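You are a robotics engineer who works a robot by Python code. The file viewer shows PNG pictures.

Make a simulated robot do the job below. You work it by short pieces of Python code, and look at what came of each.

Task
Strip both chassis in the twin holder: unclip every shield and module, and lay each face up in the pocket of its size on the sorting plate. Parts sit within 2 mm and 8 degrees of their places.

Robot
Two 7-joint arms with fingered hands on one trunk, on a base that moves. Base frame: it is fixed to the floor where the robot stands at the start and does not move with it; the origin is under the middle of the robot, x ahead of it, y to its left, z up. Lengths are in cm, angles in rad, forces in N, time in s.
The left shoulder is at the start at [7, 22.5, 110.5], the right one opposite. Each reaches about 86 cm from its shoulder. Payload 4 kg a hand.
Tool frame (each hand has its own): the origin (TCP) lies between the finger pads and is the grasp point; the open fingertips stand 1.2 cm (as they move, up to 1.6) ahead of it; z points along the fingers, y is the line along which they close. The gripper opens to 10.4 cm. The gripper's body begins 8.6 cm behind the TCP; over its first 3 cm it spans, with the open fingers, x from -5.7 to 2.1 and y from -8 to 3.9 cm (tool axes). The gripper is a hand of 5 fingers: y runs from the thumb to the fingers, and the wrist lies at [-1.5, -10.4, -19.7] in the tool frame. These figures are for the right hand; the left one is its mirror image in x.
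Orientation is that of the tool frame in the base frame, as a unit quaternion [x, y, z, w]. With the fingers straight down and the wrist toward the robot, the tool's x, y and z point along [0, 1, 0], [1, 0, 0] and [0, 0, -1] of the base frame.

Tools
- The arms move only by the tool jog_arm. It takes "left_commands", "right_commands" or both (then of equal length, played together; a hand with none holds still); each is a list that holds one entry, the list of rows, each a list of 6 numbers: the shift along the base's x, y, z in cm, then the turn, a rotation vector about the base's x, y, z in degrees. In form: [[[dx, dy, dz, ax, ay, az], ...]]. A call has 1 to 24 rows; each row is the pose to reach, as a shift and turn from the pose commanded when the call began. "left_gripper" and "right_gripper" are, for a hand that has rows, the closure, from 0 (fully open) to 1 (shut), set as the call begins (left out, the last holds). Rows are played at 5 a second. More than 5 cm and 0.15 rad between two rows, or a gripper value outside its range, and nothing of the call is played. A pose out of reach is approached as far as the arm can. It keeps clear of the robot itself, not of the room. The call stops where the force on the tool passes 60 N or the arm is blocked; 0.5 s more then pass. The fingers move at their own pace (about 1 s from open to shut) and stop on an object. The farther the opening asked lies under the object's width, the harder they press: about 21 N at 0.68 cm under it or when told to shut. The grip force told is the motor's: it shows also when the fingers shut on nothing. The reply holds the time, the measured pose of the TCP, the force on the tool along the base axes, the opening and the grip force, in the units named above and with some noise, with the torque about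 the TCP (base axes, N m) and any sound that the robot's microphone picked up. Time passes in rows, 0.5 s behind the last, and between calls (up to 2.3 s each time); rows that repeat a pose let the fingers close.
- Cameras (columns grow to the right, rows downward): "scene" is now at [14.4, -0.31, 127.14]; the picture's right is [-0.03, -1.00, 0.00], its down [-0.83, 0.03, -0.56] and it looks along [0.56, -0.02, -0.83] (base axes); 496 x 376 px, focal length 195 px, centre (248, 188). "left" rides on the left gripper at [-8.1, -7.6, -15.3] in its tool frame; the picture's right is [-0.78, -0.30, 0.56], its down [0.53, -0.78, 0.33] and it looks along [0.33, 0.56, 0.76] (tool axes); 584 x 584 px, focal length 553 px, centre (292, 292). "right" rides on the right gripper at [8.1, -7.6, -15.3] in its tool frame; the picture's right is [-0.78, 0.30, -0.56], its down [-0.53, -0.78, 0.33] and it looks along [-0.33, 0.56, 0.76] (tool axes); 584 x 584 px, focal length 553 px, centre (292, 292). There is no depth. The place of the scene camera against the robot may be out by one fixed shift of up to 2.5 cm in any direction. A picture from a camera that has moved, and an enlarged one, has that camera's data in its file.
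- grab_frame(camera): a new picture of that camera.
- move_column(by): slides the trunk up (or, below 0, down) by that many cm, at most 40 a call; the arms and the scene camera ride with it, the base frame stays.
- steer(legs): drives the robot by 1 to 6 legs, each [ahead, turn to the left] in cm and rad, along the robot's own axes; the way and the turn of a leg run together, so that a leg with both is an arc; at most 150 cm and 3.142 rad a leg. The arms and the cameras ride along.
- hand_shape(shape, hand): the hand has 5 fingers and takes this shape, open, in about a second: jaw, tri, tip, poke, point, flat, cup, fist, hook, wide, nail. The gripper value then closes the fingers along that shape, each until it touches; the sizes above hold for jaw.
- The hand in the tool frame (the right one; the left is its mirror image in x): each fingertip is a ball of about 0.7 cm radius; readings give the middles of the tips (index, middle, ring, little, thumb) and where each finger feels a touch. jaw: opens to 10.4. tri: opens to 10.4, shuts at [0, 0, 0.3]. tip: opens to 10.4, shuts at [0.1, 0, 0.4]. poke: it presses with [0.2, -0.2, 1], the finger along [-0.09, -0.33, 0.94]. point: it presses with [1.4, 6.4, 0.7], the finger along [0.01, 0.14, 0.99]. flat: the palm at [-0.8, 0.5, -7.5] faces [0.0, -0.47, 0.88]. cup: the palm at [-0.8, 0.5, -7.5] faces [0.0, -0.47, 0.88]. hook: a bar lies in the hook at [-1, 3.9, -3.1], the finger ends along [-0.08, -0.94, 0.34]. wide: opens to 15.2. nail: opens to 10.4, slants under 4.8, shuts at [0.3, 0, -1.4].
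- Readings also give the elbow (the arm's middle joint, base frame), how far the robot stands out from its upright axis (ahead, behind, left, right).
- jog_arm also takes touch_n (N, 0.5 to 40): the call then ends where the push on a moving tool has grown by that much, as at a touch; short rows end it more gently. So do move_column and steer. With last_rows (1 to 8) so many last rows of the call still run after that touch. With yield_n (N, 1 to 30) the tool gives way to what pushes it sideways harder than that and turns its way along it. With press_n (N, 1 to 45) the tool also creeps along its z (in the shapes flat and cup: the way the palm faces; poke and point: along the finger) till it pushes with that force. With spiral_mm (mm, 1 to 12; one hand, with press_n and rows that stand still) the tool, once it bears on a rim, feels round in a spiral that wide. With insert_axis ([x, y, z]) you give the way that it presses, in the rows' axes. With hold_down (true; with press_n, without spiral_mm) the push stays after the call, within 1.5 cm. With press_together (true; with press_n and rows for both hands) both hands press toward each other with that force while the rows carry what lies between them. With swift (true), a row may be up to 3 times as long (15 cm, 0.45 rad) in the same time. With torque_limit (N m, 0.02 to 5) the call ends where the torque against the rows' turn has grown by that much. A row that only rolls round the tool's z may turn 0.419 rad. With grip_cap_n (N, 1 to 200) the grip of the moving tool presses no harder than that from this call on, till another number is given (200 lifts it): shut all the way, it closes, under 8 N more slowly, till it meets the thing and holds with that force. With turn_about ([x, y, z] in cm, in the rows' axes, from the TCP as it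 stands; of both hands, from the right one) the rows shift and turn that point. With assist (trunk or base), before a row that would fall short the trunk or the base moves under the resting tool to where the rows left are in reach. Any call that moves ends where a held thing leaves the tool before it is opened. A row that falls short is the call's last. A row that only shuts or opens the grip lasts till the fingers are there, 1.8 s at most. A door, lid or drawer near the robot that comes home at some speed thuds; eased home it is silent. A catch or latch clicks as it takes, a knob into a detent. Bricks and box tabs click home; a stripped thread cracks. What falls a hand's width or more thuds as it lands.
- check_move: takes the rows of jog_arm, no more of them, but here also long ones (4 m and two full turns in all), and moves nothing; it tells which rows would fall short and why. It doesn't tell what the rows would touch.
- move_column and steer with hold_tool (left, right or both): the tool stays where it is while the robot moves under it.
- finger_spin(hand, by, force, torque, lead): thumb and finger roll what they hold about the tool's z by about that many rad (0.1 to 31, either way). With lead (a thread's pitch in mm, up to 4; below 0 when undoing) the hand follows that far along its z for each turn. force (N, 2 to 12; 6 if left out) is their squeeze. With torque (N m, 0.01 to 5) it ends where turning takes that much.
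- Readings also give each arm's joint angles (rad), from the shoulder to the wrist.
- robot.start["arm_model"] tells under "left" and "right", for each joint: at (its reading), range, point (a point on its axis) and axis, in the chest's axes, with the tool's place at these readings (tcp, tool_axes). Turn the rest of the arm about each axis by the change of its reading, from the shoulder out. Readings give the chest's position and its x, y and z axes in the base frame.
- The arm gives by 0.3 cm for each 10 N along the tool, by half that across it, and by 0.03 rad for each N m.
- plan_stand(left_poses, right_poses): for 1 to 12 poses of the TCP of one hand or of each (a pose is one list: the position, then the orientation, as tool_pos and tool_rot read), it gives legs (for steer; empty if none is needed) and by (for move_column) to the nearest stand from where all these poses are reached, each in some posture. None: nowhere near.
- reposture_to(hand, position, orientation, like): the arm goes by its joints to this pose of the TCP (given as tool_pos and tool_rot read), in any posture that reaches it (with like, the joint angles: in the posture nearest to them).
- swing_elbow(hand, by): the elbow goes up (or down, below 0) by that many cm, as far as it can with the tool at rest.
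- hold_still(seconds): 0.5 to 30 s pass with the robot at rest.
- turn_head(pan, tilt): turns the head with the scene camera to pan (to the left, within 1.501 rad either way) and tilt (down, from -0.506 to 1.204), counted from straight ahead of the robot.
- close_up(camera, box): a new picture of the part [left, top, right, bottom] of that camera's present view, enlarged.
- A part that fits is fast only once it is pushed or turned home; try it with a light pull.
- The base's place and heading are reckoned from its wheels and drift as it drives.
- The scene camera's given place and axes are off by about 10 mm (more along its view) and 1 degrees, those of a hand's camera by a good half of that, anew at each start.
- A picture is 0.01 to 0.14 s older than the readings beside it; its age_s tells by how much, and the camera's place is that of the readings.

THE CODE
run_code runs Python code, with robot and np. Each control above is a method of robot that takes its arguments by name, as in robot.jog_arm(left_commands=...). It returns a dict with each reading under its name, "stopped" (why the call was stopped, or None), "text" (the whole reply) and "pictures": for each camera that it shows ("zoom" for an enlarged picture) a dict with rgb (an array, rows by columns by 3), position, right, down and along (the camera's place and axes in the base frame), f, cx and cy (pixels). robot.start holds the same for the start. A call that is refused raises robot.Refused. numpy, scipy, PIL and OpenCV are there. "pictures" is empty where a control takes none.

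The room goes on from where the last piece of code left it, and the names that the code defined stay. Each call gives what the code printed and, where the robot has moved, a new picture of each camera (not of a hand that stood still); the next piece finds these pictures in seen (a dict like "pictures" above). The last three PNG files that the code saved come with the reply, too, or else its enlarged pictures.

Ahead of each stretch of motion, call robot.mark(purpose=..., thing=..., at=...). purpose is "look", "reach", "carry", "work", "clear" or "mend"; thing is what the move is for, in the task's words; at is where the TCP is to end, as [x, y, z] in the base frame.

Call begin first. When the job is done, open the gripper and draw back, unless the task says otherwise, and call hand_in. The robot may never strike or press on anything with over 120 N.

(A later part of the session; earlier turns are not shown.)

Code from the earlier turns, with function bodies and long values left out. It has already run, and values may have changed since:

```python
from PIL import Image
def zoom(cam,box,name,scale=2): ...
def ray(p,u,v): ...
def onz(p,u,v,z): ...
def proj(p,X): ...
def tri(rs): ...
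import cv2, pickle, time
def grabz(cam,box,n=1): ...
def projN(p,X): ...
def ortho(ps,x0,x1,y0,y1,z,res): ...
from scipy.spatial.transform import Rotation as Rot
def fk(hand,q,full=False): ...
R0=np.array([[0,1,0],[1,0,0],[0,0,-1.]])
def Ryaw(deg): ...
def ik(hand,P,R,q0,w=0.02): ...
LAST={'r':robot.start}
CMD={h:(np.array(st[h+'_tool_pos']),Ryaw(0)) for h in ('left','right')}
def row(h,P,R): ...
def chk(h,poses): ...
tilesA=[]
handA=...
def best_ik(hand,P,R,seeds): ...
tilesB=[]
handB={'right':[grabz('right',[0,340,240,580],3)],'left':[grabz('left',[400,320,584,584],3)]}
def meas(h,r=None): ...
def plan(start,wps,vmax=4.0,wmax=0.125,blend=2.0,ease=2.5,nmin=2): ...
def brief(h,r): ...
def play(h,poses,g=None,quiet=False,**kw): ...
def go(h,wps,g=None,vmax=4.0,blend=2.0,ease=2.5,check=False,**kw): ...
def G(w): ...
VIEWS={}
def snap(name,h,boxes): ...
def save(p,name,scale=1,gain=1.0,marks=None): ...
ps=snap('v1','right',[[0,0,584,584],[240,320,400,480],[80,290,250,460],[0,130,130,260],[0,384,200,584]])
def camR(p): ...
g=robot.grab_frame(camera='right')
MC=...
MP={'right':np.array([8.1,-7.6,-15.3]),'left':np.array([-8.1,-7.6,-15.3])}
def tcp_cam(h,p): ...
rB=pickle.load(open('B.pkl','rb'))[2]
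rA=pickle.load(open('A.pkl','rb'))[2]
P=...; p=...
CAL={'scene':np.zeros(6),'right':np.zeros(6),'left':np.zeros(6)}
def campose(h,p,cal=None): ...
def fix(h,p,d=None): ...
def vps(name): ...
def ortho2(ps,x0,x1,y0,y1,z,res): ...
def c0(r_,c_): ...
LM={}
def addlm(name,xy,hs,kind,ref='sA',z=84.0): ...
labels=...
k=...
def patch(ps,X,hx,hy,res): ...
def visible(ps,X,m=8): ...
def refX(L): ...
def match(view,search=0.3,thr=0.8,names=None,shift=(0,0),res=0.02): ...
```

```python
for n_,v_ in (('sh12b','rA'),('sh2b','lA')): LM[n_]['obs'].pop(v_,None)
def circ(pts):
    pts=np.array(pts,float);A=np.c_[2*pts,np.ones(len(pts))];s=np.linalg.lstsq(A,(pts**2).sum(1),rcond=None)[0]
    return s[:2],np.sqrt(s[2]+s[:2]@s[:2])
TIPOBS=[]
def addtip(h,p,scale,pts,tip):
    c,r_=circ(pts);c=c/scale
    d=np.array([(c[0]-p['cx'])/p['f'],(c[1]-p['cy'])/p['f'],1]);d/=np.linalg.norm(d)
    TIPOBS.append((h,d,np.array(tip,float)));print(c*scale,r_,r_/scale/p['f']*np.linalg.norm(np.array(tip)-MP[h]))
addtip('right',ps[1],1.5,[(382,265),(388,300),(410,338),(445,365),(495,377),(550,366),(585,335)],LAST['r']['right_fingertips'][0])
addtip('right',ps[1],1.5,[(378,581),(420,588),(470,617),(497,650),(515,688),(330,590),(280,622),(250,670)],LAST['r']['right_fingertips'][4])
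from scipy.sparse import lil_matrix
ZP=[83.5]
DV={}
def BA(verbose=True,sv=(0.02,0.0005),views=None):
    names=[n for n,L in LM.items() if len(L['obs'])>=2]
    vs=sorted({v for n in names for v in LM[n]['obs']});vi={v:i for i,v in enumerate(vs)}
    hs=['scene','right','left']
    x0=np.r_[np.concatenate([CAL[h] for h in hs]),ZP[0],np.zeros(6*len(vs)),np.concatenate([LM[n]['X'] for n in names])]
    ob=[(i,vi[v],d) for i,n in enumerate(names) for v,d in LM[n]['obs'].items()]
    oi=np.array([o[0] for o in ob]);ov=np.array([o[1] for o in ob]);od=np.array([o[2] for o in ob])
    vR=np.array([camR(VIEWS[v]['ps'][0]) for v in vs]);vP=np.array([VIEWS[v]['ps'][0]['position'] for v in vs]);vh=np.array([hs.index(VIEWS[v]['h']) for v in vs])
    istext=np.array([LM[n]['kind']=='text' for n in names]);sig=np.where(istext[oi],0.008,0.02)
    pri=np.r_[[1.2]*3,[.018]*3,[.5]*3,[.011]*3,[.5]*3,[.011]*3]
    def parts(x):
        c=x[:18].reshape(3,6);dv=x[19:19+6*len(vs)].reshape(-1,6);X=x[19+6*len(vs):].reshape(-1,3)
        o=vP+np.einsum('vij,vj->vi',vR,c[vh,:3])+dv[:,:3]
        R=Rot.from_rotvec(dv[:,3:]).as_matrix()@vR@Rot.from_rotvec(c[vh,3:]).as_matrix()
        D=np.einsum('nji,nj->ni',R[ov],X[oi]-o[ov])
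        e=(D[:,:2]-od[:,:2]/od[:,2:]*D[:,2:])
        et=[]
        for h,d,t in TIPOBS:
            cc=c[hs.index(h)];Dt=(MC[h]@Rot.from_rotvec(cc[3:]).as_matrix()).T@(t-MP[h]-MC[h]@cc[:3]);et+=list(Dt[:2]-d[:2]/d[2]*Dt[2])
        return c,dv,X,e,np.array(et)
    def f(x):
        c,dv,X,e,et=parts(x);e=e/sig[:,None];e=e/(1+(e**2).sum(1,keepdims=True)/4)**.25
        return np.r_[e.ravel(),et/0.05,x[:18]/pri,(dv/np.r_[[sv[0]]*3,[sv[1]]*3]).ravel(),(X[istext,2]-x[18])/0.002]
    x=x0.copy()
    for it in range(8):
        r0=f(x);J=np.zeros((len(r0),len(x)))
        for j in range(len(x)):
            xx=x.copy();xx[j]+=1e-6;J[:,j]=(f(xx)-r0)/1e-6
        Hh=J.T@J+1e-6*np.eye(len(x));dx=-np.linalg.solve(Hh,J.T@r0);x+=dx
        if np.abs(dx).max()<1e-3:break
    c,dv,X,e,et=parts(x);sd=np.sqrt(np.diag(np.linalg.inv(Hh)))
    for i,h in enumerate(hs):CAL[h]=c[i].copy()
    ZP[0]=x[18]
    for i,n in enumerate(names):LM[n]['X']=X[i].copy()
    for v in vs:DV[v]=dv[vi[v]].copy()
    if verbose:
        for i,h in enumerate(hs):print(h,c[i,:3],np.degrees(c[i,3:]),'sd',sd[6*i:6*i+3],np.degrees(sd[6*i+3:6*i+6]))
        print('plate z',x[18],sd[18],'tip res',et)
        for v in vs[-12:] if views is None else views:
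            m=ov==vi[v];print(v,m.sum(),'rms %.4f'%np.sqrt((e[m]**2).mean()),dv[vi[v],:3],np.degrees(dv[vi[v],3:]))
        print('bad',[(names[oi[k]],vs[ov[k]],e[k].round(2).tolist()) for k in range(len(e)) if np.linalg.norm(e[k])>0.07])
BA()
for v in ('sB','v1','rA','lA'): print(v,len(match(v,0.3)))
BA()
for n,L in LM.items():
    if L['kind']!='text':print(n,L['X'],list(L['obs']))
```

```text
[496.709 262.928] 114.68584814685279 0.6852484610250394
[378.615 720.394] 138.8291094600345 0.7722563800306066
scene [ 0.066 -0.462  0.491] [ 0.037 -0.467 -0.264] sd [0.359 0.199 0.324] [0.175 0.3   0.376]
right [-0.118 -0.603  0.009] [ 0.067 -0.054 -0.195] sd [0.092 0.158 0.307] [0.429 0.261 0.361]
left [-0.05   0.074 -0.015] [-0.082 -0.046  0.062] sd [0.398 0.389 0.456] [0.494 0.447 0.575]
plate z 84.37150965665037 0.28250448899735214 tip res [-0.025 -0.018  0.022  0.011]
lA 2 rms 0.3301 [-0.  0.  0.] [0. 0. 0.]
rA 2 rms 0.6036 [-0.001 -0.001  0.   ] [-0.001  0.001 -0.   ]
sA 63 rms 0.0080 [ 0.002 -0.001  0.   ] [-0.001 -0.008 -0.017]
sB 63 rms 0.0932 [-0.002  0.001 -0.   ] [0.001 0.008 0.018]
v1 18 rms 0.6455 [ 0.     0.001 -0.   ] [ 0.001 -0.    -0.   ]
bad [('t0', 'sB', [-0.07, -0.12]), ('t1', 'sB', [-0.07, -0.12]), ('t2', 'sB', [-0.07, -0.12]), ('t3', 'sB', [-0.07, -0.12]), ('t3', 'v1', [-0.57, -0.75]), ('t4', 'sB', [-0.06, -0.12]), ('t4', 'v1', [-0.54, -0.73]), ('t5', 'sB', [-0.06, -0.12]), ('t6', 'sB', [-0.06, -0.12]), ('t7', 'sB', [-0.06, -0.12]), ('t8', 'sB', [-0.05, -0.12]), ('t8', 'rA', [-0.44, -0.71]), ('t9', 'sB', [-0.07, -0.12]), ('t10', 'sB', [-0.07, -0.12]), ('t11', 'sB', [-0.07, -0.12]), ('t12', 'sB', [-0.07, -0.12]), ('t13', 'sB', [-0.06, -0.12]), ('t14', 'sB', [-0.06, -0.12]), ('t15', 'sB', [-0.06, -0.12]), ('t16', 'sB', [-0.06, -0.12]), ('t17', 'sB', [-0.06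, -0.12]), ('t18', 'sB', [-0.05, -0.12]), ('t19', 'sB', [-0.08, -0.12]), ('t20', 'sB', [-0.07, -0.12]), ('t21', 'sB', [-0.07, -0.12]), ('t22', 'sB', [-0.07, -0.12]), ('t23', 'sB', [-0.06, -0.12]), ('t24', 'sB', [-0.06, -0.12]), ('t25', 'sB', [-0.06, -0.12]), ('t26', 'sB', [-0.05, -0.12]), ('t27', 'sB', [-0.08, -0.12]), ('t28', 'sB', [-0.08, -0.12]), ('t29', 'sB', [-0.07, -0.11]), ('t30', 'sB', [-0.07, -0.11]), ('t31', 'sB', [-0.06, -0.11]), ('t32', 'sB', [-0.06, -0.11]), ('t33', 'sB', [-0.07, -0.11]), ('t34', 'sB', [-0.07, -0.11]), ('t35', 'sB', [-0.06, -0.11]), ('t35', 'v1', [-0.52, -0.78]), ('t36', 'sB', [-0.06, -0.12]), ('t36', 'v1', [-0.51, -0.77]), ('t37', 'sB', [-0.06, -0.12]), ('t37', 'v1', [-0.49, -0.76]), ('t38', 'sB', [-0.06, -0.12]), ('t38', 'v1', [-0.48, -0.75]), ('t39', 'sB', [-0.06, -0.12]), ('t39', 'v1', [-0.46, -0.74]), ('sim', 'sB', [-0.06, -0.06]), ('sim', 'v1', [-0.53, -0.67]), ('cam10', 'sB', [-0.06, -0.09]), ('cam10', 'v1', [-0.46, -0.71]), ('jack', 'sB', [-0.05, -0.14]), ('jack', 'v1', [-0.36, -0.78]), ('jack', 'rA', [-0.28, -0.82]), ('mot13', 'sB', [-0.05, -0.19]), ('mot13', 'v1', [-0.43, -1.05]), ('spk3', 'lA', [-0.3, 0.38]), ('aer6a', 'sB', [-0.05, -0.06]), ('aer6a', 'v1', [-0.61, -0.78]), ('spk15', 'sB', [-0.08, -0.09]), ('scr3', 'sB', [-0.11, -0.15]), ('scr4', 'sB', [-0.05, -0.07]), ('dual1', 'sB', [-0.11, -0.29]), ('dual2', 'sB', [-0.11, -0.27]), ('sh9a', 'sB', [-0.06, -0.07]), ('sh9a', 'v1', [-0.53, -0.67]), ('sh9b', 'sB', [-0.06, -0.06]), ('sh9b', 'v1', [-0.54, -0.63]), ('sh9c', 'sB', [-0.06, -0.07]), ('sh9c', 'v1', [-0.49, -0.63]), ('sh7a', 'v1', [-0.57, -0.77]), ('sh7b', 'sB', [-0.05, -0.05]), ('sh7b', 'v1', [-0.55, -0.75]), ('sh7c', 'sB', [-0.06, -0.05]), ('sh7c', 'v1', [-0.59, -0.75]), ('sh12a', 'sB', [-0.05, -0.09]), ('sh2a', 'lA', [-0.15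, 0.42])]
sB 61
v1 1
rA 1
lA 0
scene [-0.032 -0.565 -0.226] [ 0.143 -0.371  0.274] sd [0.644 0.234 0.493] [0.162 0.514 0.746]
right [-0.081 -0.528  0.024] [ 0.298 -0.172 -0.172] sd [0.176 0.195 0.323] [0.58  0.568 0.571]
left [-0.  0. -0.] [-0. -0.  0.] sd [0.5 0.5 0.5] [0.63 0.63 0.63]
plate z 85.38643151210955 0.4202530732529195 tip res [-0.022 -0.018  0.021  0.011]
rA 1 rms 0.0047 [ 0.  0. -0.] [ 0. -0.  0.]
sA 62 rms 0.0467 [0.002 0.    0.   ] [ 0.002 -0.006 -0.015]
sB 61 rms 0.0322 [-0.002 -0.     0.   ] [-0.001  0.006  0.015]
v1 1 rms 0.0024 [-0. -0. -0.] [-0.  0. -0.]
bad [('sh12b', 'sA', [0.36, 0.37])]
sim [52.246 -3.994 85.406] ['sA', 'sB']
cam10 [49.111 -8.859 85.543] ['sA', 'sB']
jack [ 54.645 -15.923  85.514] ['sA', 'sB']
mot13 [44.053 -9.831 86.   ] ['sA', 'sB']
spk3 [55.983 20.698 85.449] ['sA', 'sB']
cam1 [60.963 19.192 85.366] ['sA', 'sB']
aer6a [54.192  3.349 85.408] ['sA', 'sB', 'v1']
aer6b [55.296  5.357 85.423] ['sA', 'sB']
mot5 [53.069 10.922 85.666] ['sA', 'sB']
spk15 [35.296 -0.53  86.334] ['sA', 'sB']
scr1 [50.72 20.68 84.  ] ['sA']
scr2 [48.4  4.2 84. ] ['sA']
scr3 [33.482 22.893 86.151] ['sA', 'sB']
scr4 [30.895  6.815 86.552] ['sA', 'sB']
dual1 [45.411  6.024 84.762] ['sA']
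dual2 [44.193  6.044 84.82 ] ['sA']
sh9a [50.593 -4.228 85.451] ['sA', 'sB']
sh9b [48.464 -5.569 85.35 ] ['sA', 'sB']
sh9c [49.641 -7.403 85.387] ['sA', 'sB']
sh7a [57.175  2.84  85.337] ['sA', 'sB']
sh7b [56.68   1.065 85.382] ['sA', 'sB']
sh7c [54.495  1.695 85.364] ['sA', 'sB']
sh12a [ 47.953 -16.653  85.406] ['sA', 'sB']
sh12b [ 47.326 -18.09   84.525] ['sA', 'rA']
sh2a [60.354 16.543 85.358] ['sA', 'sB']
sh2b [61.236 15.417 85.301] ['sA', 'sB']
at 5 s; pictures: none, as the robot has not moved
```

```python
ZFIX=[None]
def BA(verbose=True,sv=(0.02,0.0005),views=None):
    names=[n for n,L in LM.items() if len(L['obs'])>=2]
    vs=sorted({v for n in names for v in LM[n]['obs']});vi={v:i for i,v in enumerate(vs)}
    hs=['scene','right','left']
    x0=np.r_[np.concatenate([CAL[h] for h in hs]),ZP[0],np.zeros(6*len(vs)),np.concatenate([LM[n]['X'] for n in names])]
    ob=[(i,vi[v],d) for i,n in enumerate(names) for v,d in LM[n]['obs'].items()]
    oi=np.array([o[0] for o in ob]);ov=np.array([o[1] for o in ob]);od=np.array([o[2] for o in ob])
    vR=np.array([camR(VIEWS[v]['ps'][0]) for v in vs]);vP=np.array([VIEWS[v]['ps'][0]['position'] for v in vs]);vh=np.array([hs.index(VIEWS[v]['h']) for v in vs])
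    istext=np.array([LM[n]['kind']=='text' for n in names]);sig=np.where(istext[oi],0.008,0.02)
    pri=np.r_[[1.2]*3,[.018]*3,[.5]*3,[.011]*3,[.5]*3,[.011]*3]
    def parts(x):
        c=x[:18].reshape(3,6);dv=x[19:19+6*len(vs)].reshape(-1,6);X=x[19+6*len(vs):].reshape(-1,3)
        o=vP+np.einsum('vij,vj->vi',vR,c[vh,:3])+dv[:,:3]
        R=Rot.from_rotvec(dv[:,3:]).as_matrix()@vR@Rot.from_rotvec(c[vh,3:]).as_matrix()
        D=np.einsum('nji,nj->ni',R[ov],X[oi]-o[ov])
        e=(D[:,:2]-od[:,:2]/od[:,2:]*D[:,2:])
        et=[]
        for h,d,t in TIPOBS:
            cc=c[hs.index(h)];Dt=(MC[h]@Rot.from_rotvec(cc[3:]).as_matrix()).T@(t-MP[h]-MC[h]@cc[:3]);et+=list(Dt[:2]-d[:2]/d[2]*Dt[2])
        return c,dv,X,e,np.array(et)
    def f(x,w):
        c,dv,X,e,et=parts(x);e=e/sig[:,None]*w[:,None]
        return np.r_[e.ravel(),et/0.05,x[:18]/pri,(dv/np.r_[[sv[0]]*3,[sv[1]]*3]).ravel(),(X[istext,2]-x[18])/0.002,[] if ZFIX[0] is None else [(x[18]-ZFIX[0][0])/ZFIX[0][1]]]
    x=x0.copy();w=np.ones(len(ob))
    for it in range(8):
        if it>=2: w=1/np.sqrt(1+((parts(x)[3]/sig[:,None])**2).sum(1)/6)
        r0=f(x,w);J=np.zeros((len(r0),len(x)))
        for j in range(len(x)):
            xx=x.copy();xx[j]+=1e-6;J[:,j]=(f(xx,w)-r0)/1e-6
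        Hh=J.T@J+1e-6*np.eye(len(x));dx=-np.linalg.solve(Hh,J.T@r0);x+=dx
        if it>3 and np.abs(dx).max()<2e-3:break
    c,dv,X,e,et=parts(x);sd=np.sqrt(np.diag(np.linalg.inv(Hh)))
    for i,h in enumerate(hs):CAL[h]=c[i].copy()
    ZP[0]=x[18]
    for i,n in enumerate(names):LM[n]['X']=X[i].copy()
    for v in vs:DV[v]=dv[vi[v]].copy()
    if verbose:
        for i,h in enumerate(hs):print(h,c[i,:3],np.degrees(c[i,3:]),'sd',sd[6*i:6*i+3],np.degrees(sd[6*i+3:6*i+6]))
        print('plate z',x[18],sd[18],'tip res',et)
        for v in (list(VIEWS)[-10:] if views is None else views):
            if v not in vi: continue
            m=ov==vi[v];print(v,m.sum(),'rms %.4f'%np.sqrt((e[m]**2).mean()),dv[vi[v],:3],np.degrees(dv[vi[v],3:]))
        print('bad',[(names[oi[k]],vs[ov[k]],e[k].round(2).tolist()) for k in range(len(e)) if np.linalg.norm(e[k])>0.07][:12])
for h in CAL: CAL[h]=np.zeros(6)
for n,L in LM.items():
    L['X'][2]=84;L['X']=refX(L);L['obs']={L['ref']:L['obs'][L['ref']]}
ZP[0]=84
match('sB',0.4,shift=(-.15,-.1));match('v1',0.5,shift=(-.45,-.85));match('rA',0.9,shift=(-.3,-.5));match('lA',0.9)
for n_,v_ in (('sh12b','rA'),('sh2b','lA')): LM[n_]['obs'].pop(v_,None)
BA(False)
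for n,L in LM.items():
    if len(L['obs'])<2: L['X']=refX(L)
for v in ('sB','v1','rA','lA'): print(v,len(match(v,0.25)))
BA()
for n,L in LM.items():
    if L['kind']!='text':print(n,L['X'],list(L['obs']))
```

```text
sB 64
v1 18
rA 2
lA 2
scene [1.28  0.106 0.804] [ 0.369 -0.853 -0.163] sd [0.268 0.123 0.267] [0.105 0.224 0.303]
right [-0.171 -0.631 -0.06 ] [ 0.041  0.14  -0.026] sd [0.054 0.121 0.282] [0.31  0.131 0.263]
left [ 0.068  0.061 -0.12 ] [-0.034  0.198  0.129] sd [0.365 0.379 0.338] [0.473 0.44  0.551]
plate z 84.38481595701407 0.24054297045835882 tip res [-0.031 -0.012  0.031  0.009]
v1 18 rms 0.0015 [ 0.     0.002 -0.001] [ 0.002  0.    -0.003]
sA 64 rms 0.0046 [ 0.    -0.     0.002] [-0.001 -0.012  0.001]
sB 64 rms 0.0047 [ 0.    -0.    -0.002] [ 0.001  0.012 -0.001]
rA 2 rms 0.0026 [ 0.    -0.002  0.001] [-0.003 -0.     0.002]
lA 2 rms 0.0010 [-0. -0.  0.] [-0.  0. -0.]
bad []
sim [52.594 -4.78  84.164] ['sA', 'sB', 'v1']
cam10 [49.42  -9.681 84.377] ['sA', 'sB', 'v1']
jack [ 55.015 -16.691  84.376] ['sA', 'sB', 'v1', 'rA']
mot13 [ 44.275 -10.693  84.925] ['sA', 'sB', 'v1']
spk3 [56.044 20.024 84.314] ['sA', 'sB', 'lA']
cam1 [61.074 18.579 84.229] ['sA', 'sB']
aer6a [54.453  2.612 84.204] ['sA', 'sB', 'v1']
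aer6b [55.562  4.64  84.204] ['sA', 'sB']
mot5 [53.278 10.204 84.436] ['sA', 'sB']
spk15 [35.61  -1.492 84.888] ['sA', 'sB']
scr1 [50.895 20.101 84.   ] ['sA']
scr2 [48.611  3.675 84.   ] ['sA']
scr3 [33.385 21.913 85.028] ['sA', 'sB']
scr4 [31.175  5.888 84.902] ['sA', 'sB']
dual1 [44.206  4.915 85.908] ['sA', 'sB']
dual2 [43.066  4.939 85.908] ['sA', 'sB']
sh9a [50.964 -5.032 84.168] ['sA', 'sB', 'v1']
sh9b [48.76  -6.394 84.161] ['sA', 'sB', 'v1']
sh9c [49.983 -8.225 84.168] ['sA', 'sB', 'v1']
sh7a [57.42   2.13  84.179] ['sA', 'sB', 'v1']
sh7b [56.981  0.347 84.177] ['sA', 'sB', 'v1']
sh7c [54.762  0.953 84.175] ['sA', 'sB', 'v1']
sh12a [ 48.327 -17.494  84.241] ['sA', 'sB']
sh12b [ 46.419 -17.716  85.665] ['sA', 'sB']
sh2a [60.56  15.94  84.143] ['sA', 'sB', 'lA']
sh2b [61.377 14.79  84.168] ['sA', 'sB']
at 5 s; pictures: none, as the robot has not moved
```

```python
def rectpts(c,ang,L,W,z):
    # ang: direction (deg from +x) of the side W (the pinch way); L lies across it
    a=np.radians(ang);u=np.array([np.cos(a),np.sin(a),0]);v=np.array([-np.sin(a),np.cos(a),0]);c=np.array([c[0],c[1],z])
    return np.array([c+su*W/2*u+sv*L/2*v for su,sv in((1,1),(1,-1),(-1,-1),(-1,1))])
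def look(ps,c,z,half=1.5,px=600,gain=1.3,rects=(),pts=(),gamma=1.0):
    res=2*half/px
    im=ortho2(ps,c[0]-half,c[0]+half,c[1]-half,c[1]+half,z,res)
    im=(255*np.clip((im/255.)**gamma*gain,0,1)).astype(np.uint8)
    def tp(X): return (int(round(((c[1]+half-X[1])/res-.5)*16)),int(round(((c[0]+half-X[0])/res-.5)*16)))
    stp=0.5 if half<=2.1 else (1 if half<6 else 2)
    for x in np.arange(np.ceil((c[0]-half)/stp)*stp,c[0]+half,stp):
        r_=tp([x,0])[1]//16;cv2.line(im,(0,r_),(8,r_),(255,255,0),1);cv2.putText(im,'%g'%x,(10,r_+4),0,0.38,(255,255,0),1)
    for y in np.arange(np.ceil((c[1]-half)/stp)*stp,c[1]+half,stp):
        c_=tp([0,y])[0]//16;cv2.line(im,(c_,0),(c_,8),(255,255,0),1);cv2.putText(im,'%g'%y,(c_-14,20),0,0.38,(255,255,0),1)
    for k,q in enumerate(rects):
        cv2.polylines(im,[np.array([tp(X) for X in q])],True,[(0,255,0),(0,255,255),(255,0,255)][k%3],1,cv2.LINE_AA,4)
    for X in pts: cv2.drawMarker(im,(tp(X)[0]//16,tp(X)[1]//16),(255,0,0),cv2.MARKER_CROSS,12,1)
    return im
def fitrect(ps,c,ang,L,W,z,fixsize=False,sides=(1,1,1,1),rng=0.12,sign=0,gamma=0.6,res=0.006,iters=3):
    # edges: 0:+W side, 1:-W side, 2:+L side, 3:-L side
    c=np.array(c[:2],float);half=np.hypot(L,W)/2+0.4
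    c_0=c.copy();im=ortho2(ps,c[0]-half,c[0]+half,c[1]-half,c[1]+half,z,res)
    g=cv2.GaussianBlur(((im/255.)**gamma).astype(np.float32),(0,0),1.5)
    def samp(X): return cv2.remap(g,((c_0[1]+half-X[...,1])/res-.5).astype(np.float32),((c_0[0]+half-X[...,0])/res-.5).astype(np.float32),cv2.INTER_LINEAR)
    for it in range(iters):
        a=np.radians(ang);u=np.array([np.cos(a),np.sin(a)]);v=np.array([-np.sin(a),np.cos(a)])
        A=[];b=[]
        for k,(n,t,d,l) in enumerate(((u,v,W/2,L),(-u,v,W/2,L),(v,u,L/2,W),(-v,u,L/2,W))):
            if not sides[k]:continue
            ts=np.linspace(-l/2+.13,l/2-.13,max(6,int(l/0.04)));ns=np.arange(-rng,rng+1e-9,res/2)
            S=samp(c+ts[:,None,None]*t+(d+ns)[None,:,None]*n)
            D=np.gradient(S,axis=1)
            D=np.linalg.norm(D,axis=2) if sign==0 else sign*D.sum(2)
            for i,tt in enumerate(ts):
                j=D[i].argmax();X=tt*t+d*n
                A.append([n[0],n[1],n@np.array([-X[1],X[0]]),.5*(k>=2),.5*(k<2)]);b.append(ns[j])
        A=np.array(A);b=np.array(b)
        if fixsize:A=A[:,:3]
        w=np.ones(len(b))
        for _ in range(12):
            x=np.linalg.solve((A.T*w)@A+1e-4*np.eye(A.shape[1]),(A.T*w)@b);e=b-A@x;w=1/(1+(e/0.012)**2)
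        c+=x[:2];ang+=np.degrees(x[2])
        if not fixsize:L+=x[3];W+=x[4]
        rng=max(0.04,rng*.6)
    return c,ang,L,W,float((np.abs(e)<0.015).mean())
f=fitrect(vps('v1'),[49.42,-9.68],5,1.0,1.0,84.377,sign=0);print(f)
a=look(vps('v1'),[49.4,-9.7],84.377,1.0,gamma=.6,rects=[rectpts(*f[:4],84.377)])
b=look(vps('sA'),[49.4,-9.7],84.377,1.0,gamma=.6,rects=[rectpts(*f[:4],84.377)])
save(np.hstack([a,b]),'a.png')
save(look(vps('sA'),[38,-7],84.385,12,1400,gain=1.1),'b.png')
```

```text
(array([49.313, -9.67 ]), np.float64(7.350807939422417), np.float64(0.7922210257433646), np.float64(0.9684606610873899), 0.6395348837209303)
at 5 s; pictures: a.png, b.png
```

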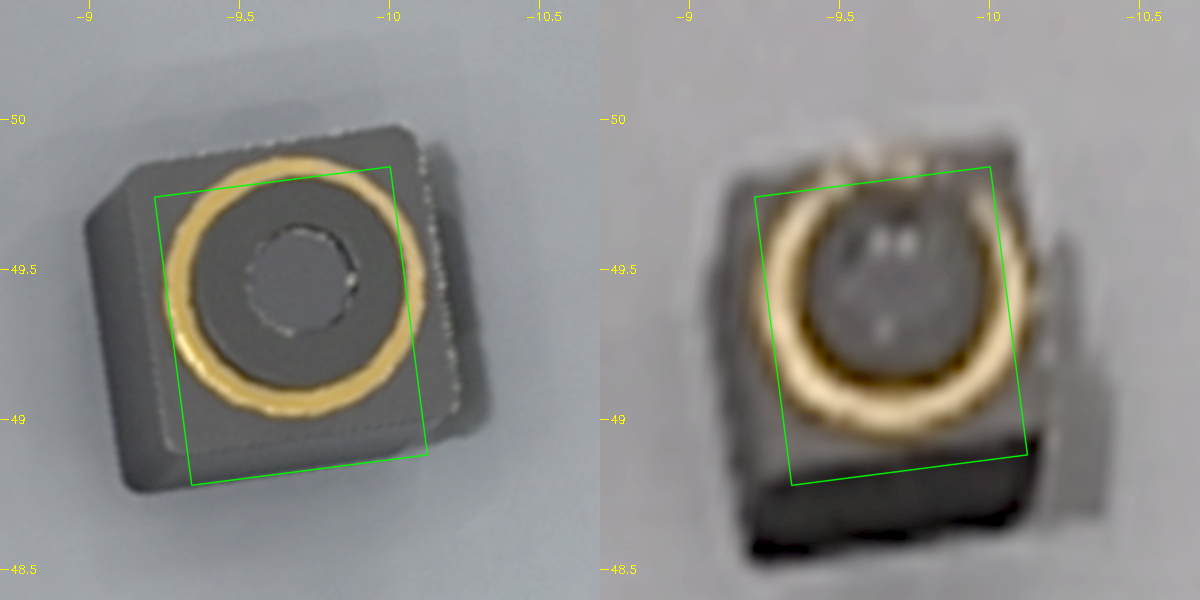

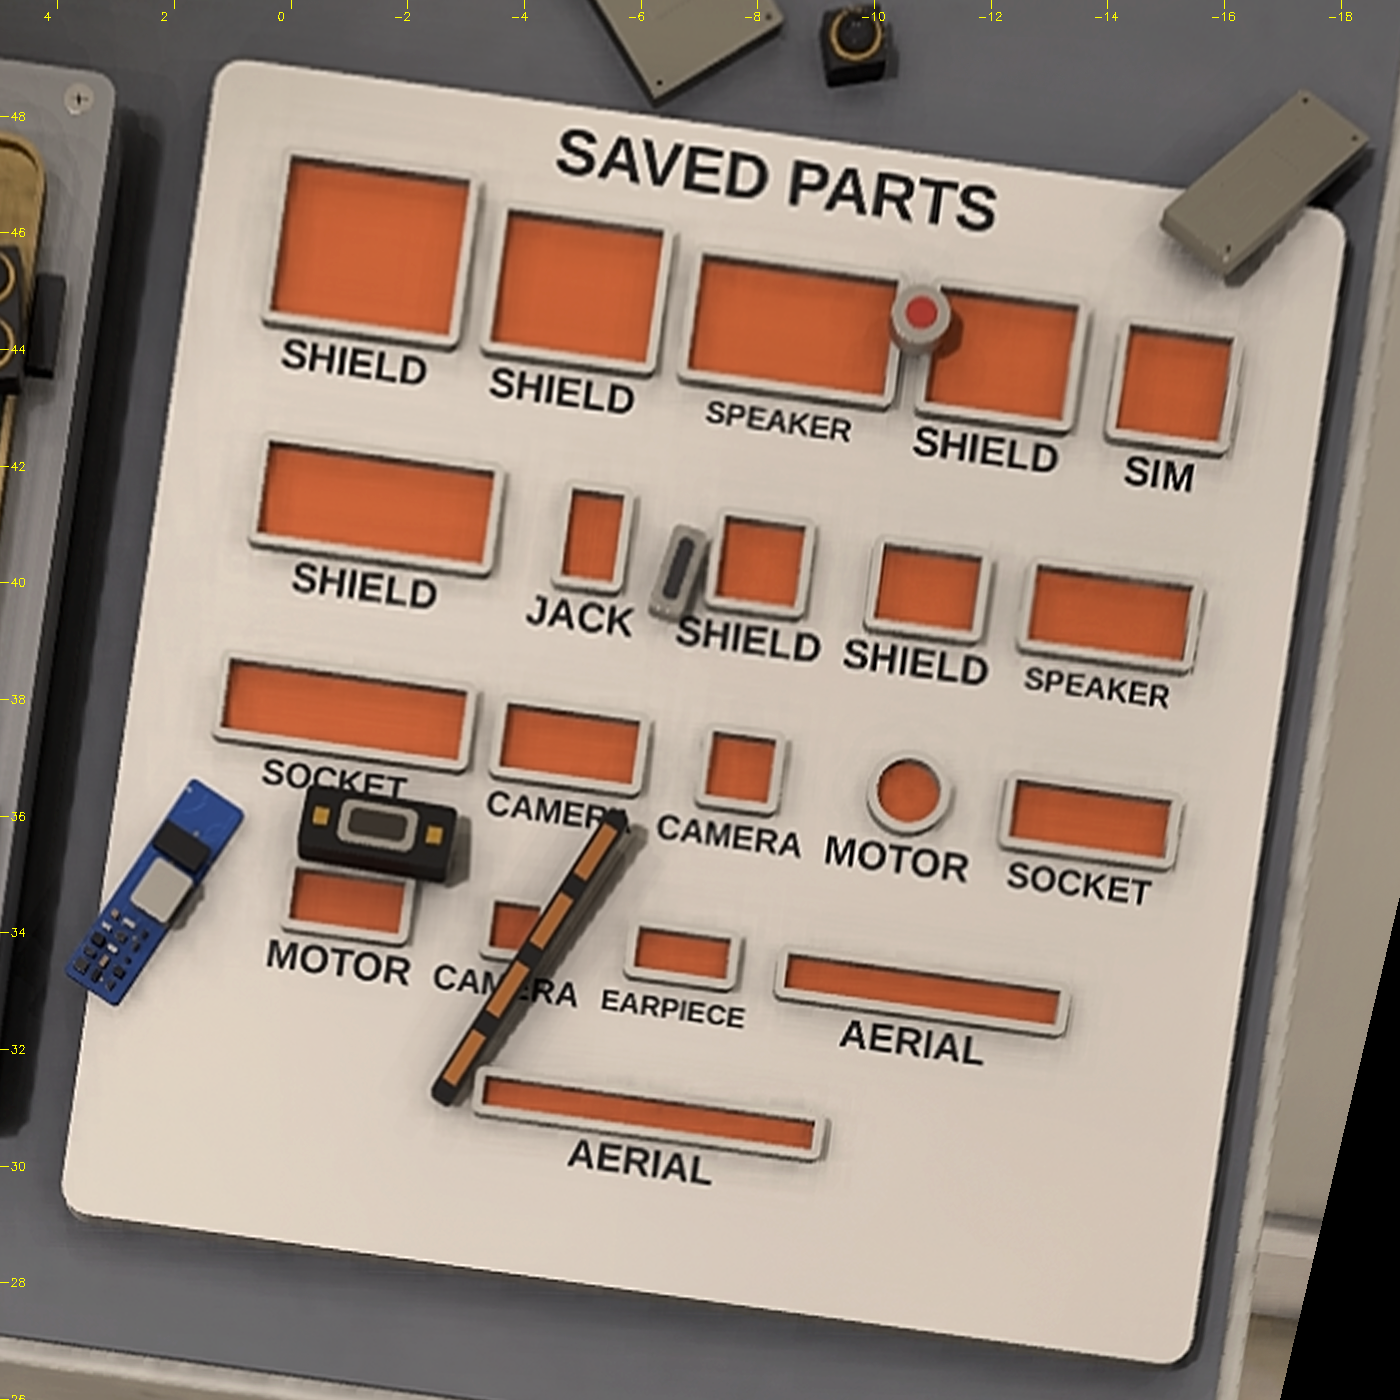

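```python
def c1(c_,r_): return np.array([50-r_*24/1400,5-c_*24/1400])
PK0={'shieldA':(370,247,3.1,2.8),'shieldB':(579,287,2.7,2.4),'speakerL':(792,327,3.4,2.0),'shieldC':(1002,357,2.4,2.1),'sim':(1175,385,1.8,1.8),
'shieldD':(378,505,3.9,1.7),'jack':(594,535,0.9,1.6),'shieldE':(762,562,1.45,1.5),'shieldF':(929,588,1.7,1.4),'speakerS':(1111,613,2.7,1.4),
'socketL':(346,711,4.1,1.25),'dual':(571,745,2.3,1.2),'camL':(741,768,1.2,1.2),'motR':(909,791,1.1,1.1),'socketS':(1093,819,2.7,1.2),
'motor':(348,902,1.9,1.1),'camS':(520,929,1.0,1.0),'ear':(683,954,1.6,0.85),'aerialS':(922,990,4.8,0.7),'aerialL':(649,1110,5.7,0.6)}
HR=0.15
def fitpocket(ps,c,L,W,ang=-8.0,hr=None,sides=(1,1,1,1),rng=0.15,fixsize=False,fixang=False):
    hr=HR if hr is None else hr;z=ZP[0];res=0.008
    c=np.array(c[:2],float);c_0=c.copy();half=np.hypot(L,W)/2+0.5;o=ps[0]['position']
    im=ortho2(ps,c[0]-half,c[0]+half,c[1]-half,c[1]+half,z,res).astype(np.float32)
    g=cv2.GaussianBlur(im[...,0]-im[...,2],(0,0),1.5)
    def samp(X): return cv2.remap(g,((c_0[1]+half-X[...,1])/res-.5).astype(np.float32),((c_0[0]+half-X[...,0])/res-.5).astype(np.float32),cv2.INTER_LINEAR)
    for it in range(3):
        a=np.radians(ang);u=np.array([np.cos(a),np.sin(a)]);v=np.array([-np.sin(a),np.cos(a)]);A=[];b=[]
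        for k,(n,t,d,l) in enumerate(((u,v,W/2,L),(-u,v,W/2,L),(v,u,L/2,W),(-v,u,L/2,W))):
            if not sides[k]:continue
            ts=np.linspace(-l/2+.18,l/2-.18,max(6,int(l/0.04)));ns=np.arange(-rng,rng+1e-9,res/2)
            X=c+ts[:,None,None]*t+(d+ns)[None,:,None]*n
            if (o[:2]-c)@n>d: X=o[:2]+(X-o[:2])*(o[2]-z)/(o[2]-z-hr)
            D=-np.gradient(samp(X),axis=1)
            for i,tt in enumerate(ts):
                j=D[i].argmax()
                if D[i,j]<0.8:continue
                Y=tt*t+d*n;A.append([n[0],n[1],0 if fixang else n@np.array([-Y[1],Y[0]]),.5*(k>=2),.5*(k<2)]);b.append(ns[j])
        A=np.array(A);b=np.array(b)
        if fixsize:A=A[:,:3]
        w=np.ones(len(b))
        for _ in range(12):
            x=np.linalg.solve((A.T*w)@A+1e-3*np.eye(A.shape[1]),(A.T*w)@b);e=b-A@x;w=1/(1+(e/0.015)**2)
        c+=x[:2];ang+=np.degrees(x[2])
        if not fixsize:L+=x[3];W+=x[4]
        rng=max(.06,rng*.6)
    return c,ang,L,W,float((np.abs(e)<0.02).mean())
for hr in (0.1,0.15,0.2):
    for v in ('sA','sB','v1'):
        c_,r_,L,W=PK0['shieldB'];print(hr,v,fitpocket(vps(v),c1(c_,r_),L,W,hr=hr))
PK={}
for k,(c_,r_,L,W) in PK0.items():
    f=fitpocket(vps('sA'),c1(c_,r_),L,W);g=fitpocket(vps('sB'),c1(c_,r_),L,W)
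    PK[k]=f;print('%-9s'%k,f[0],'%.1f L%.2f W%.2f q%.2f'%f[1:],'|',g[0],'%.1f L%.2f W%.2f q%.2f'%g[1:])
save(look(vps('v1'),[45,-5],ZP[0],2.2,900,gain=1.2),'a.png')
```

```text
0.1 sA (array([44.992, -4.897]), np.float64(-7.945175275090113), np.float64(2.6590968063107914), np.float64(2.223432854148335), 0.9297520661157025)
0.1 sB (array([45.012, -4.9  ]), np.float64(-7.824448105877031), np.float64(2.6588177070265857), np.float64(2.24507315756724), 0.860655737704918)
0.1 v1 (array([44.987, -4.895]), np.float64(-7.930962977965027), np.float64(2.6748239642613822), np.float64(2.2754554166793026), 1.0)
0.15 sA (array([44.975, -4.893]), np.float64(-7.966487769609031), np.float64(2.663397266866067), np.float64(2.2567739859962717), 0.9344262295081968)
0.15 sB (array([44.999, -4.897]), np.float64(-7.839643612988035), np.float64(2.6595818112852276), np.float64(2.2718737137802334), 0.8278688524590164)
0.15 v1 (array([44.984, -4.893]), np.float64(-7.923218615819969), np.float64(2.6787933795706427), np.float64(2.2809751802818354), 1.0)
0.2 sA (array([44.958, -4.891]), np.float64(-7.8998805520822035), np.float64(2.6613691129248767), np.float64(2.2919011253387334), 0.9552845528455285)
0.2 sB (array([44.986, -4.896]), np.float64(-7.80235636657804), np.float64(2.660130342776965), np.float64(2.3014608044278773), 0.8739837398373984)
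0.2 v1 (array([44.981, -4.89 ]), np.float64(-7.9406338061341994), np.float64(2.6830543876151465), np.float64(2.286722572102723), 1.0)
shieldA   [45.666 -1.351] -7.9 L3.07 W2.66 q0.98 | [45.693 -1.357] -7.9 L3.07 W2.67 q0.76
shieldB   [44.975 -4.893] -8.0 L2.66 W2.26 q0.93 | [44.999 -4.897] -7.8 L2.66 W2.27 q0.83
speakerL  [44.313 -8.584] -7.8 L3.35 W1.96 q0.89 | [44.34  -8.581] -7.8 L3.34 W1.97 q0.78
shieldC   [ 43.815 -12.176] -8.3 L2.29 W1.96 q0.85 | [ 43.845 -12.156] -7.6 L2.37 W1.97 q0.84
sim       [ 43.307 -15.107] -8.3 L1.75 W1.76 q0.95 | [ 43.334 -15.117] -7.8 L1.73 W1.76 q0.89
shieldD   [41.281 -1.452] -7.9 L3.87 W1.57 q0.96 | [41.312 -1.454] -7.9 L3.85 W1.57 q0.97
jack      [40.717 -5.168] -8.3 L0.85 W1.47 q0.96 | [40.746 -5.163] -8.0 L0.86 W1.47 q0.94
shieldE   [40.265 -8.055] -7.2 L1.30 W1.36 q0.86 | [40.297 -8.027] -8.3 L1.36 W1.37 q0.93
shieldF   [ 39.825 -10.89 ] -7.5 L1.66 W1.26 q0.94 | [ 39.848 -10.893] -7.8 L1.66 W1.27 q0.92
speakerS  [ 39.391 -13.996] -7.8 L2.67 W1.26 q0.94 | [ 39.415 -14.023] -7.9 L2.63 W1.27 q0.89
socketL   [37.747 -0.911] -7.8 L4.06 W1.17 q0.97 | [37.772 -0.923] -7.9 L4.04 W1.17 q0.88
dual      [37.163 -4.761] -7.8 L2.27 W1.07 q1.00 | [37.187 -4.774] -7.9 L2.25 W1.07 q0.93
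camL      [36.756 -7.678] -7.7 L1.08 W1.07 q1.00 | [36.785 -7.69 ] -8.4 L1.05 W1.07 q0.95
motR      [ 36.36  -10.556] -9.5 L0.99 W1.02 q0.42 | [ 36.386 -10.555] -8.8 L1.01 W1.02 q0.48
socketS   [ 35.876 -13.662] -8.0 L2.67 W0.97 q0.96 | [ 35.899 -13.664] -7.8 L2.65 W0.97 q0.97
motor     [34.48 -0.98] -7.9 L1.84 W0.87 q0.93 | [34.506 -0.965] -7.7 L1.86 W0.88 q0.89
camS      [34.022 -3.96 ] -6.4 L0.96 W0.76 q0.57 | [34.071 -3.972] -7.0 L1.03 W0.71 q0.60
ear       [33.586 -6.7  ] -7.8 L1.55 W0.67 q0.96 | [33.611 -6.686] -7.5 L1.56 W0.68 q0.96
aerialS   [ 32.967 -10.8  ] -7.9 L4.64 W0.57 q0.99 | [ 32.991 -10.795] -7.9 L4.65 W0.58 q0.93
aerialL   [30.858 -6.141] -7.9 L5.59 W0.48 q0.99 | [30.883 -6.146] -7.9 L5.60 W0.48 q0.99
at 5 s; pictures: a.png
```

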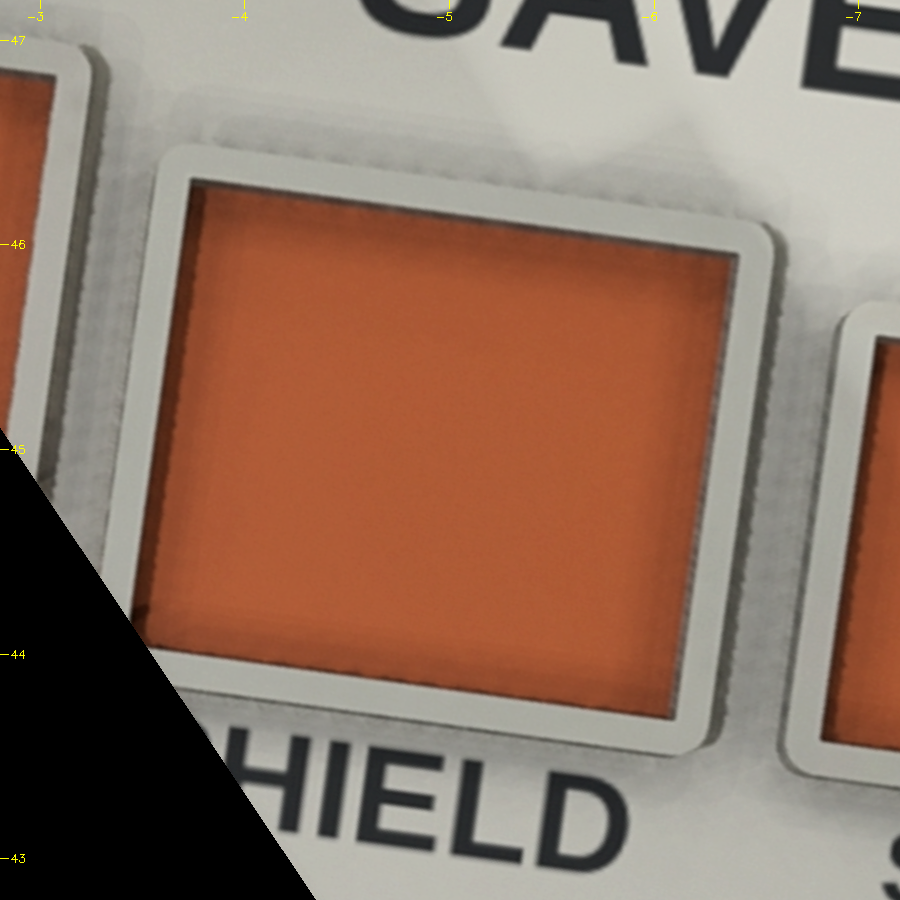

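```python
def cur(h):
    p=robot.grab_frame(camera=h)['pictures'][h]
    return tcp_cam(h,p)
def yawof(R): return np.degrees(np.arctan2(R[1,1],R[0,1]))
def tipsW(h,pose=None):
    P,R=pose or cur(h);t=np.array(LAST['r'][h+'_fingertips']);return P+R@t[0],P+R@t[4]
def state(h):
    P,R=cur(h);print('true P',P,'yaw %.2f'%yawof(R),'err',P-CMD[h][0],np.degrees(Rot.from_matrix(R@CMD[h][1].T).as_rotvec()).round(2));return P,R
CMD['right']=(np.array([49.0,-9.52,92.52]),Ryaw(2))
R=Ryaw(8.5);P=np.array([49.44,-9.68,84.3])-R@np.array([0.25,-0.1,0])
r=go('right',[(P,R)],vmax=3)
state('right')
ps=snap('v2','right',[[0,0,584,584],[230,330,390,490],[80,250,280,450],[0,384,200,584],[150,400,334,584],[0,0,250,250]])
print(match('v2',0.25))
save(ps[1],'a.png',1.5,1.5)
Image.fromarray(ps[0]['rgb']).save('b.png')
```

```text
t 6.9 stop None P [49.49 -9.78 84.17] cmd-err [-0.086  0.132 -0.13 ] rot-err [-0.01  0.16  0.17] F [0.0, -0.1, -0.3] w 1.92 gf 0.0 tips [0.3, 1.71, -1.43] [0.21, -1.79, -1.53] q [0.944, 0.689, -1.442, 1.979, -2.726, 1.257, -1.899]
   | right joints allow a turn about the tool's z of: [5.411, -0.873]
true P [49.554 -9.917 84.345] yaw 8.67 err [-0.022 -0.004  0.045] [-0.09  0.04  0.17]
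{'t3': [-0.017, 0.067, 0.97], 't35': [-0.026, 0.073, 0.98], 't36': [-0.025, 0.076, 0.98], 't37': [-0.024, 0.079, 0.99], 't38': [-0.023, 0.083, 0.97], 'sim': [-0.042, 0.076, 0.98], 'aer6a': [-0.039, 0.073, 0.99], 'aer6b': [-0.037, 0.073, 0.97], 'sh9a': [-0.033, 0.075, 0.9], 'sh9b': [-0.034, 0.074, 0.94], 'sh7a': [-0.047, 0.076, 0.9], 'sh7b': [-0.043, 0.075, 0.96], 'sh7c': [-0.04, 0.073, 0.96]}
at 7 s; pictures: scene, right, a.png, b.png
```

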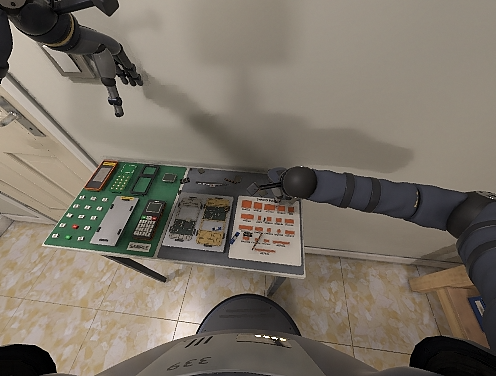

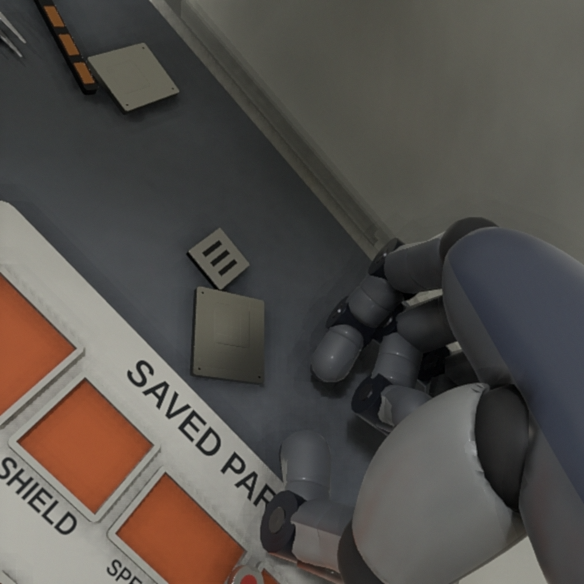

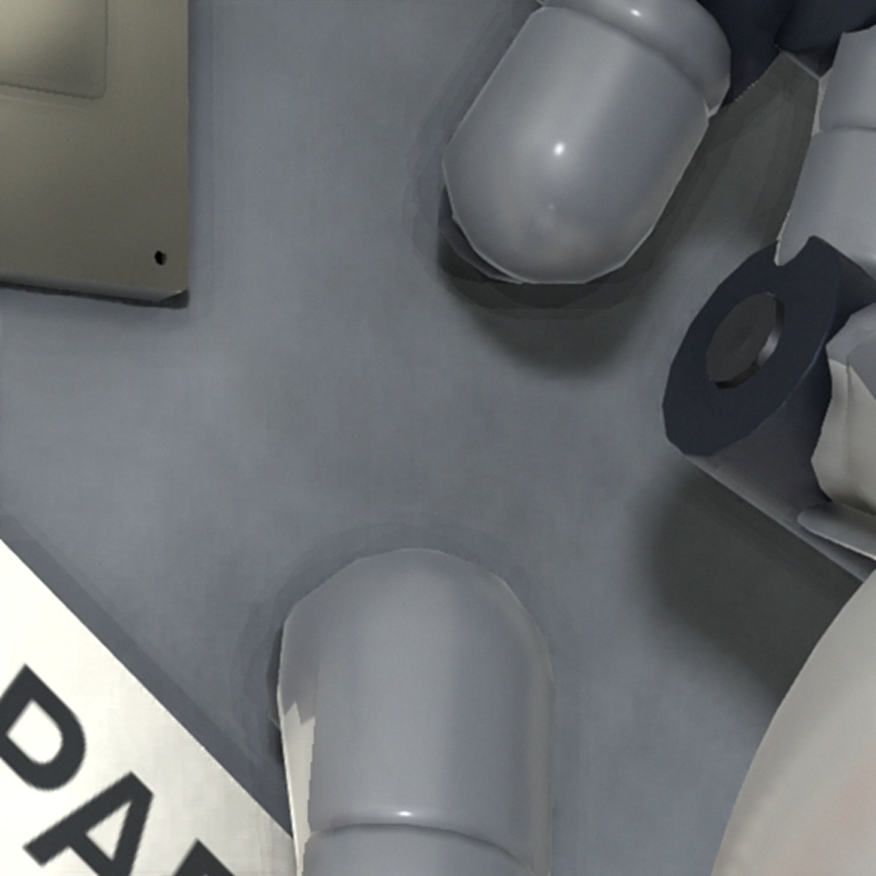

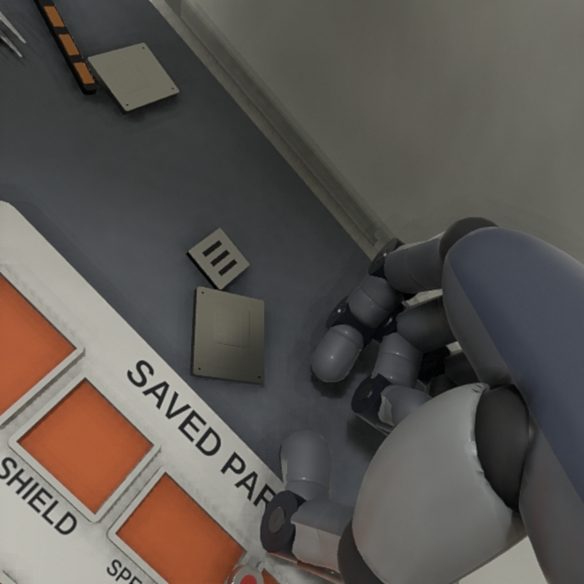

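```python
TIPOBS.clear()
addtip('right',ps[1],1.5,[(443,165),(455,210),(480,255),(530,283),(590,283),(640,250)],LAST['r']['right_fingertips'][0])
addtip('right',ps[1],1.5,[(415,548),(470,558),(515,595),(548,650),(350,562),(290,612),(280,665)],LAST['r']['right_fingertips'][4])
BA()
for n in ('cam10','sim','sh9a','t35'):print(n,LM[n]['X'])
print(tipsW('right'))
print(projN(vps('v2')[0],LM['cam10']['X']))
s=grabz('scene',[240,150,322,212]);save(s,'c.png',2,1.4)
```

```text
[558.466 172.681] 113.42670969036585 0.6904239494280332
[412.718 683.994] 137.5955096502544 0.7677658806594397
scene [1.017 0.141 0.363] [ 0.356 -0.897 -0.158] sd [0.26  0.118 0.237] [0.099 0.208 0.268]
right [-0.249 -0.755 -0.544] [-0.035  0.047 -0.018] sd [0.048 0.111 0.239] [0.25  0.107 0.244]
left [-0.16   0.192 -0.355] [-0.152  0.11   0.319] sd [0.358 0.376 0.329] [0.471 0.439 0.548]
plate z 84.70413960551804 0.20034900797547234 tip res [-0.026 -0.074  0.022  0.059]
v1 18 rms 0.0016 [-0.013  0.015 -0.009] [0.013 0.013 0.007]
sA 64 rms 0.0046 [-0.001  0.002  0.001] [ 0.001 -0.012  0.002]
sB 64 rms 0.0048 [ 0.001 -0.003 -0.001] [-0.     0.011 -0.001]
rA 2 rms 0.0037 [ 0.002 -0.005  0.001] [-0.007 -0.002  0.004]
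lA 2 rms 0.0036 [-0.  0.  0.] [ 0.     0.001 -0.   ]
v2 13 rms 0.0028 [ 0.011 -0.011  0.007] [-0.006 -0.01  -0.013]
bad []
cam10 [49.155 -9.365 84.696]
sim [52.331 -4.462 84.478]
sh9a [50.701 -4.715 84.484]
t35 [47.034 -5.086 84.704]
(array([51.2  , -9.36 , 85.773]), array([47.754, -9.976, 85.877]))
[289.163 413.743]
at 7 s; pictures: c.png
```

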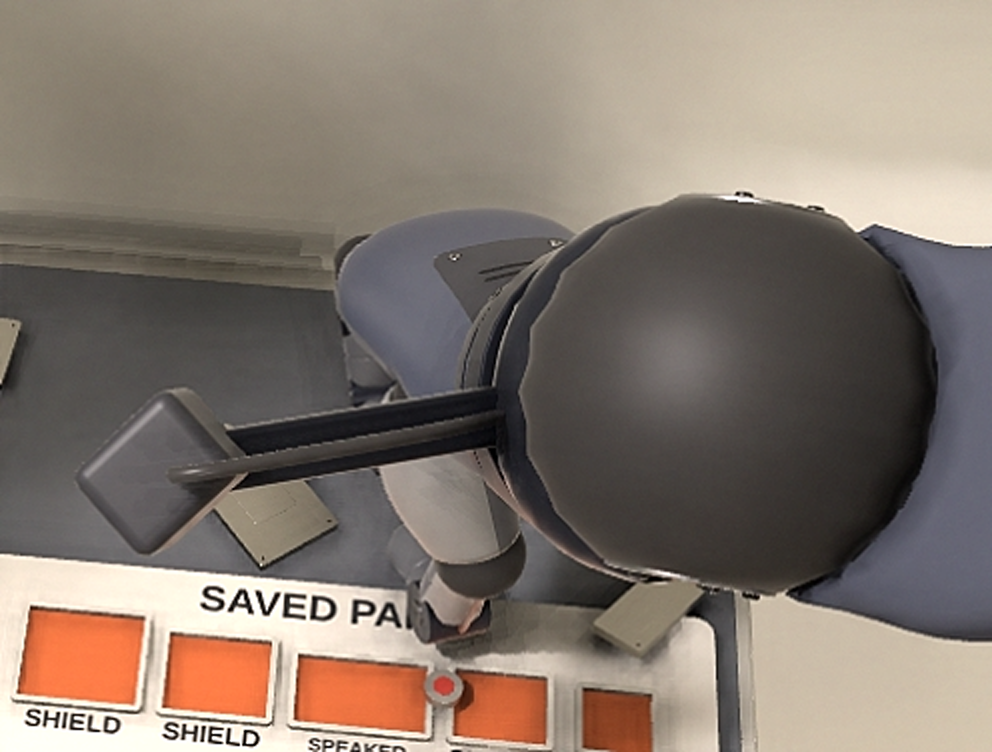

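```python
print(LAST['r']['text'])
s=grabz('scene',[150,150,320,280]);save(s,'a.png',2.5,1.3)
p=grabz('right',[0,0,584,584]);save(p,'b.png',2,1.8,[projN(fix('right',p),LM['cam10']['X'])])
s=grabz('scene',[255,175,297,207]);save(s,'c.png',2,1.5,[projN(fix('scene',s),LM['cam10']['X'])])
```

```text
time_s: 6.9
left_tool_pos: [55.23, 23.92, 115.73]
left_tool_rot: [0.707, 0.707, 0.0, 0.0]
left_wrist_force: [-0.2, -0.3, -0.5]
left_ft_torque: [0.0, -0.02, -0.03]
left_gripper_width: 10.36
left_gripper_force: 0.1
left_shape: jaw
left_fingertips: [[-0.56, 5.83, 0.33], [1.11, 5.91, 0.41], [2.78, 5.99, -0.02], [4.23, 5.69, -1.96], [0.06, -5.84, 0.22]]
left_joint angles: [1.248, 0.796, -0.703, 1.922, 1.0, -1.82, 0.764]
left_elbow: [30.26, 45.4, 116.2]
right_tool_pos: [49.49, -9.78, 84.17]
right_tool_rot: [0.652, 0.759, -0.001, -0.001]
right_wrist_force: [0.0, -0.1, -0.3]
right_ft_torque: [0.01, -0.02, -0.05]
right_gripper_width: 1.92
right_gripper_force: 0.0
right_shape: nail
right_fingertips: [[0.3, 1.71, -1.43], [-0.91, -0.43, -4.71], [-2.5, -0.66, -5.53], [-3.71, -0.78, -6.19], [0.21, -1.79, -1.53]]
right_joint angles: [0.944, 0.689, -1.442, 1.979, -2.726, 1.257, -1.899]
right_elbow: [28.7, -41.98, 107.1]
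right joints allow a turn about the tool's z of: [5.411, -0.873]
trunk travel left (down, up): [-72.0, 22.0]
robot x, y, heading: [0.2, -0.16, -0.0]
stands out: [62.7, 27.0, 53.3, 48.6]
chest position: [0.0, -0.07, 122.49]
chest axes: [[1.0, 0.0, -0.0001], [0.0, 1.0, 0.0001], [0.0001, -0.0001, 1.0]]
head pan, tilt: [-0.033, 0.974]
at 7 s; pictures: a.png, b.png, c.png
```

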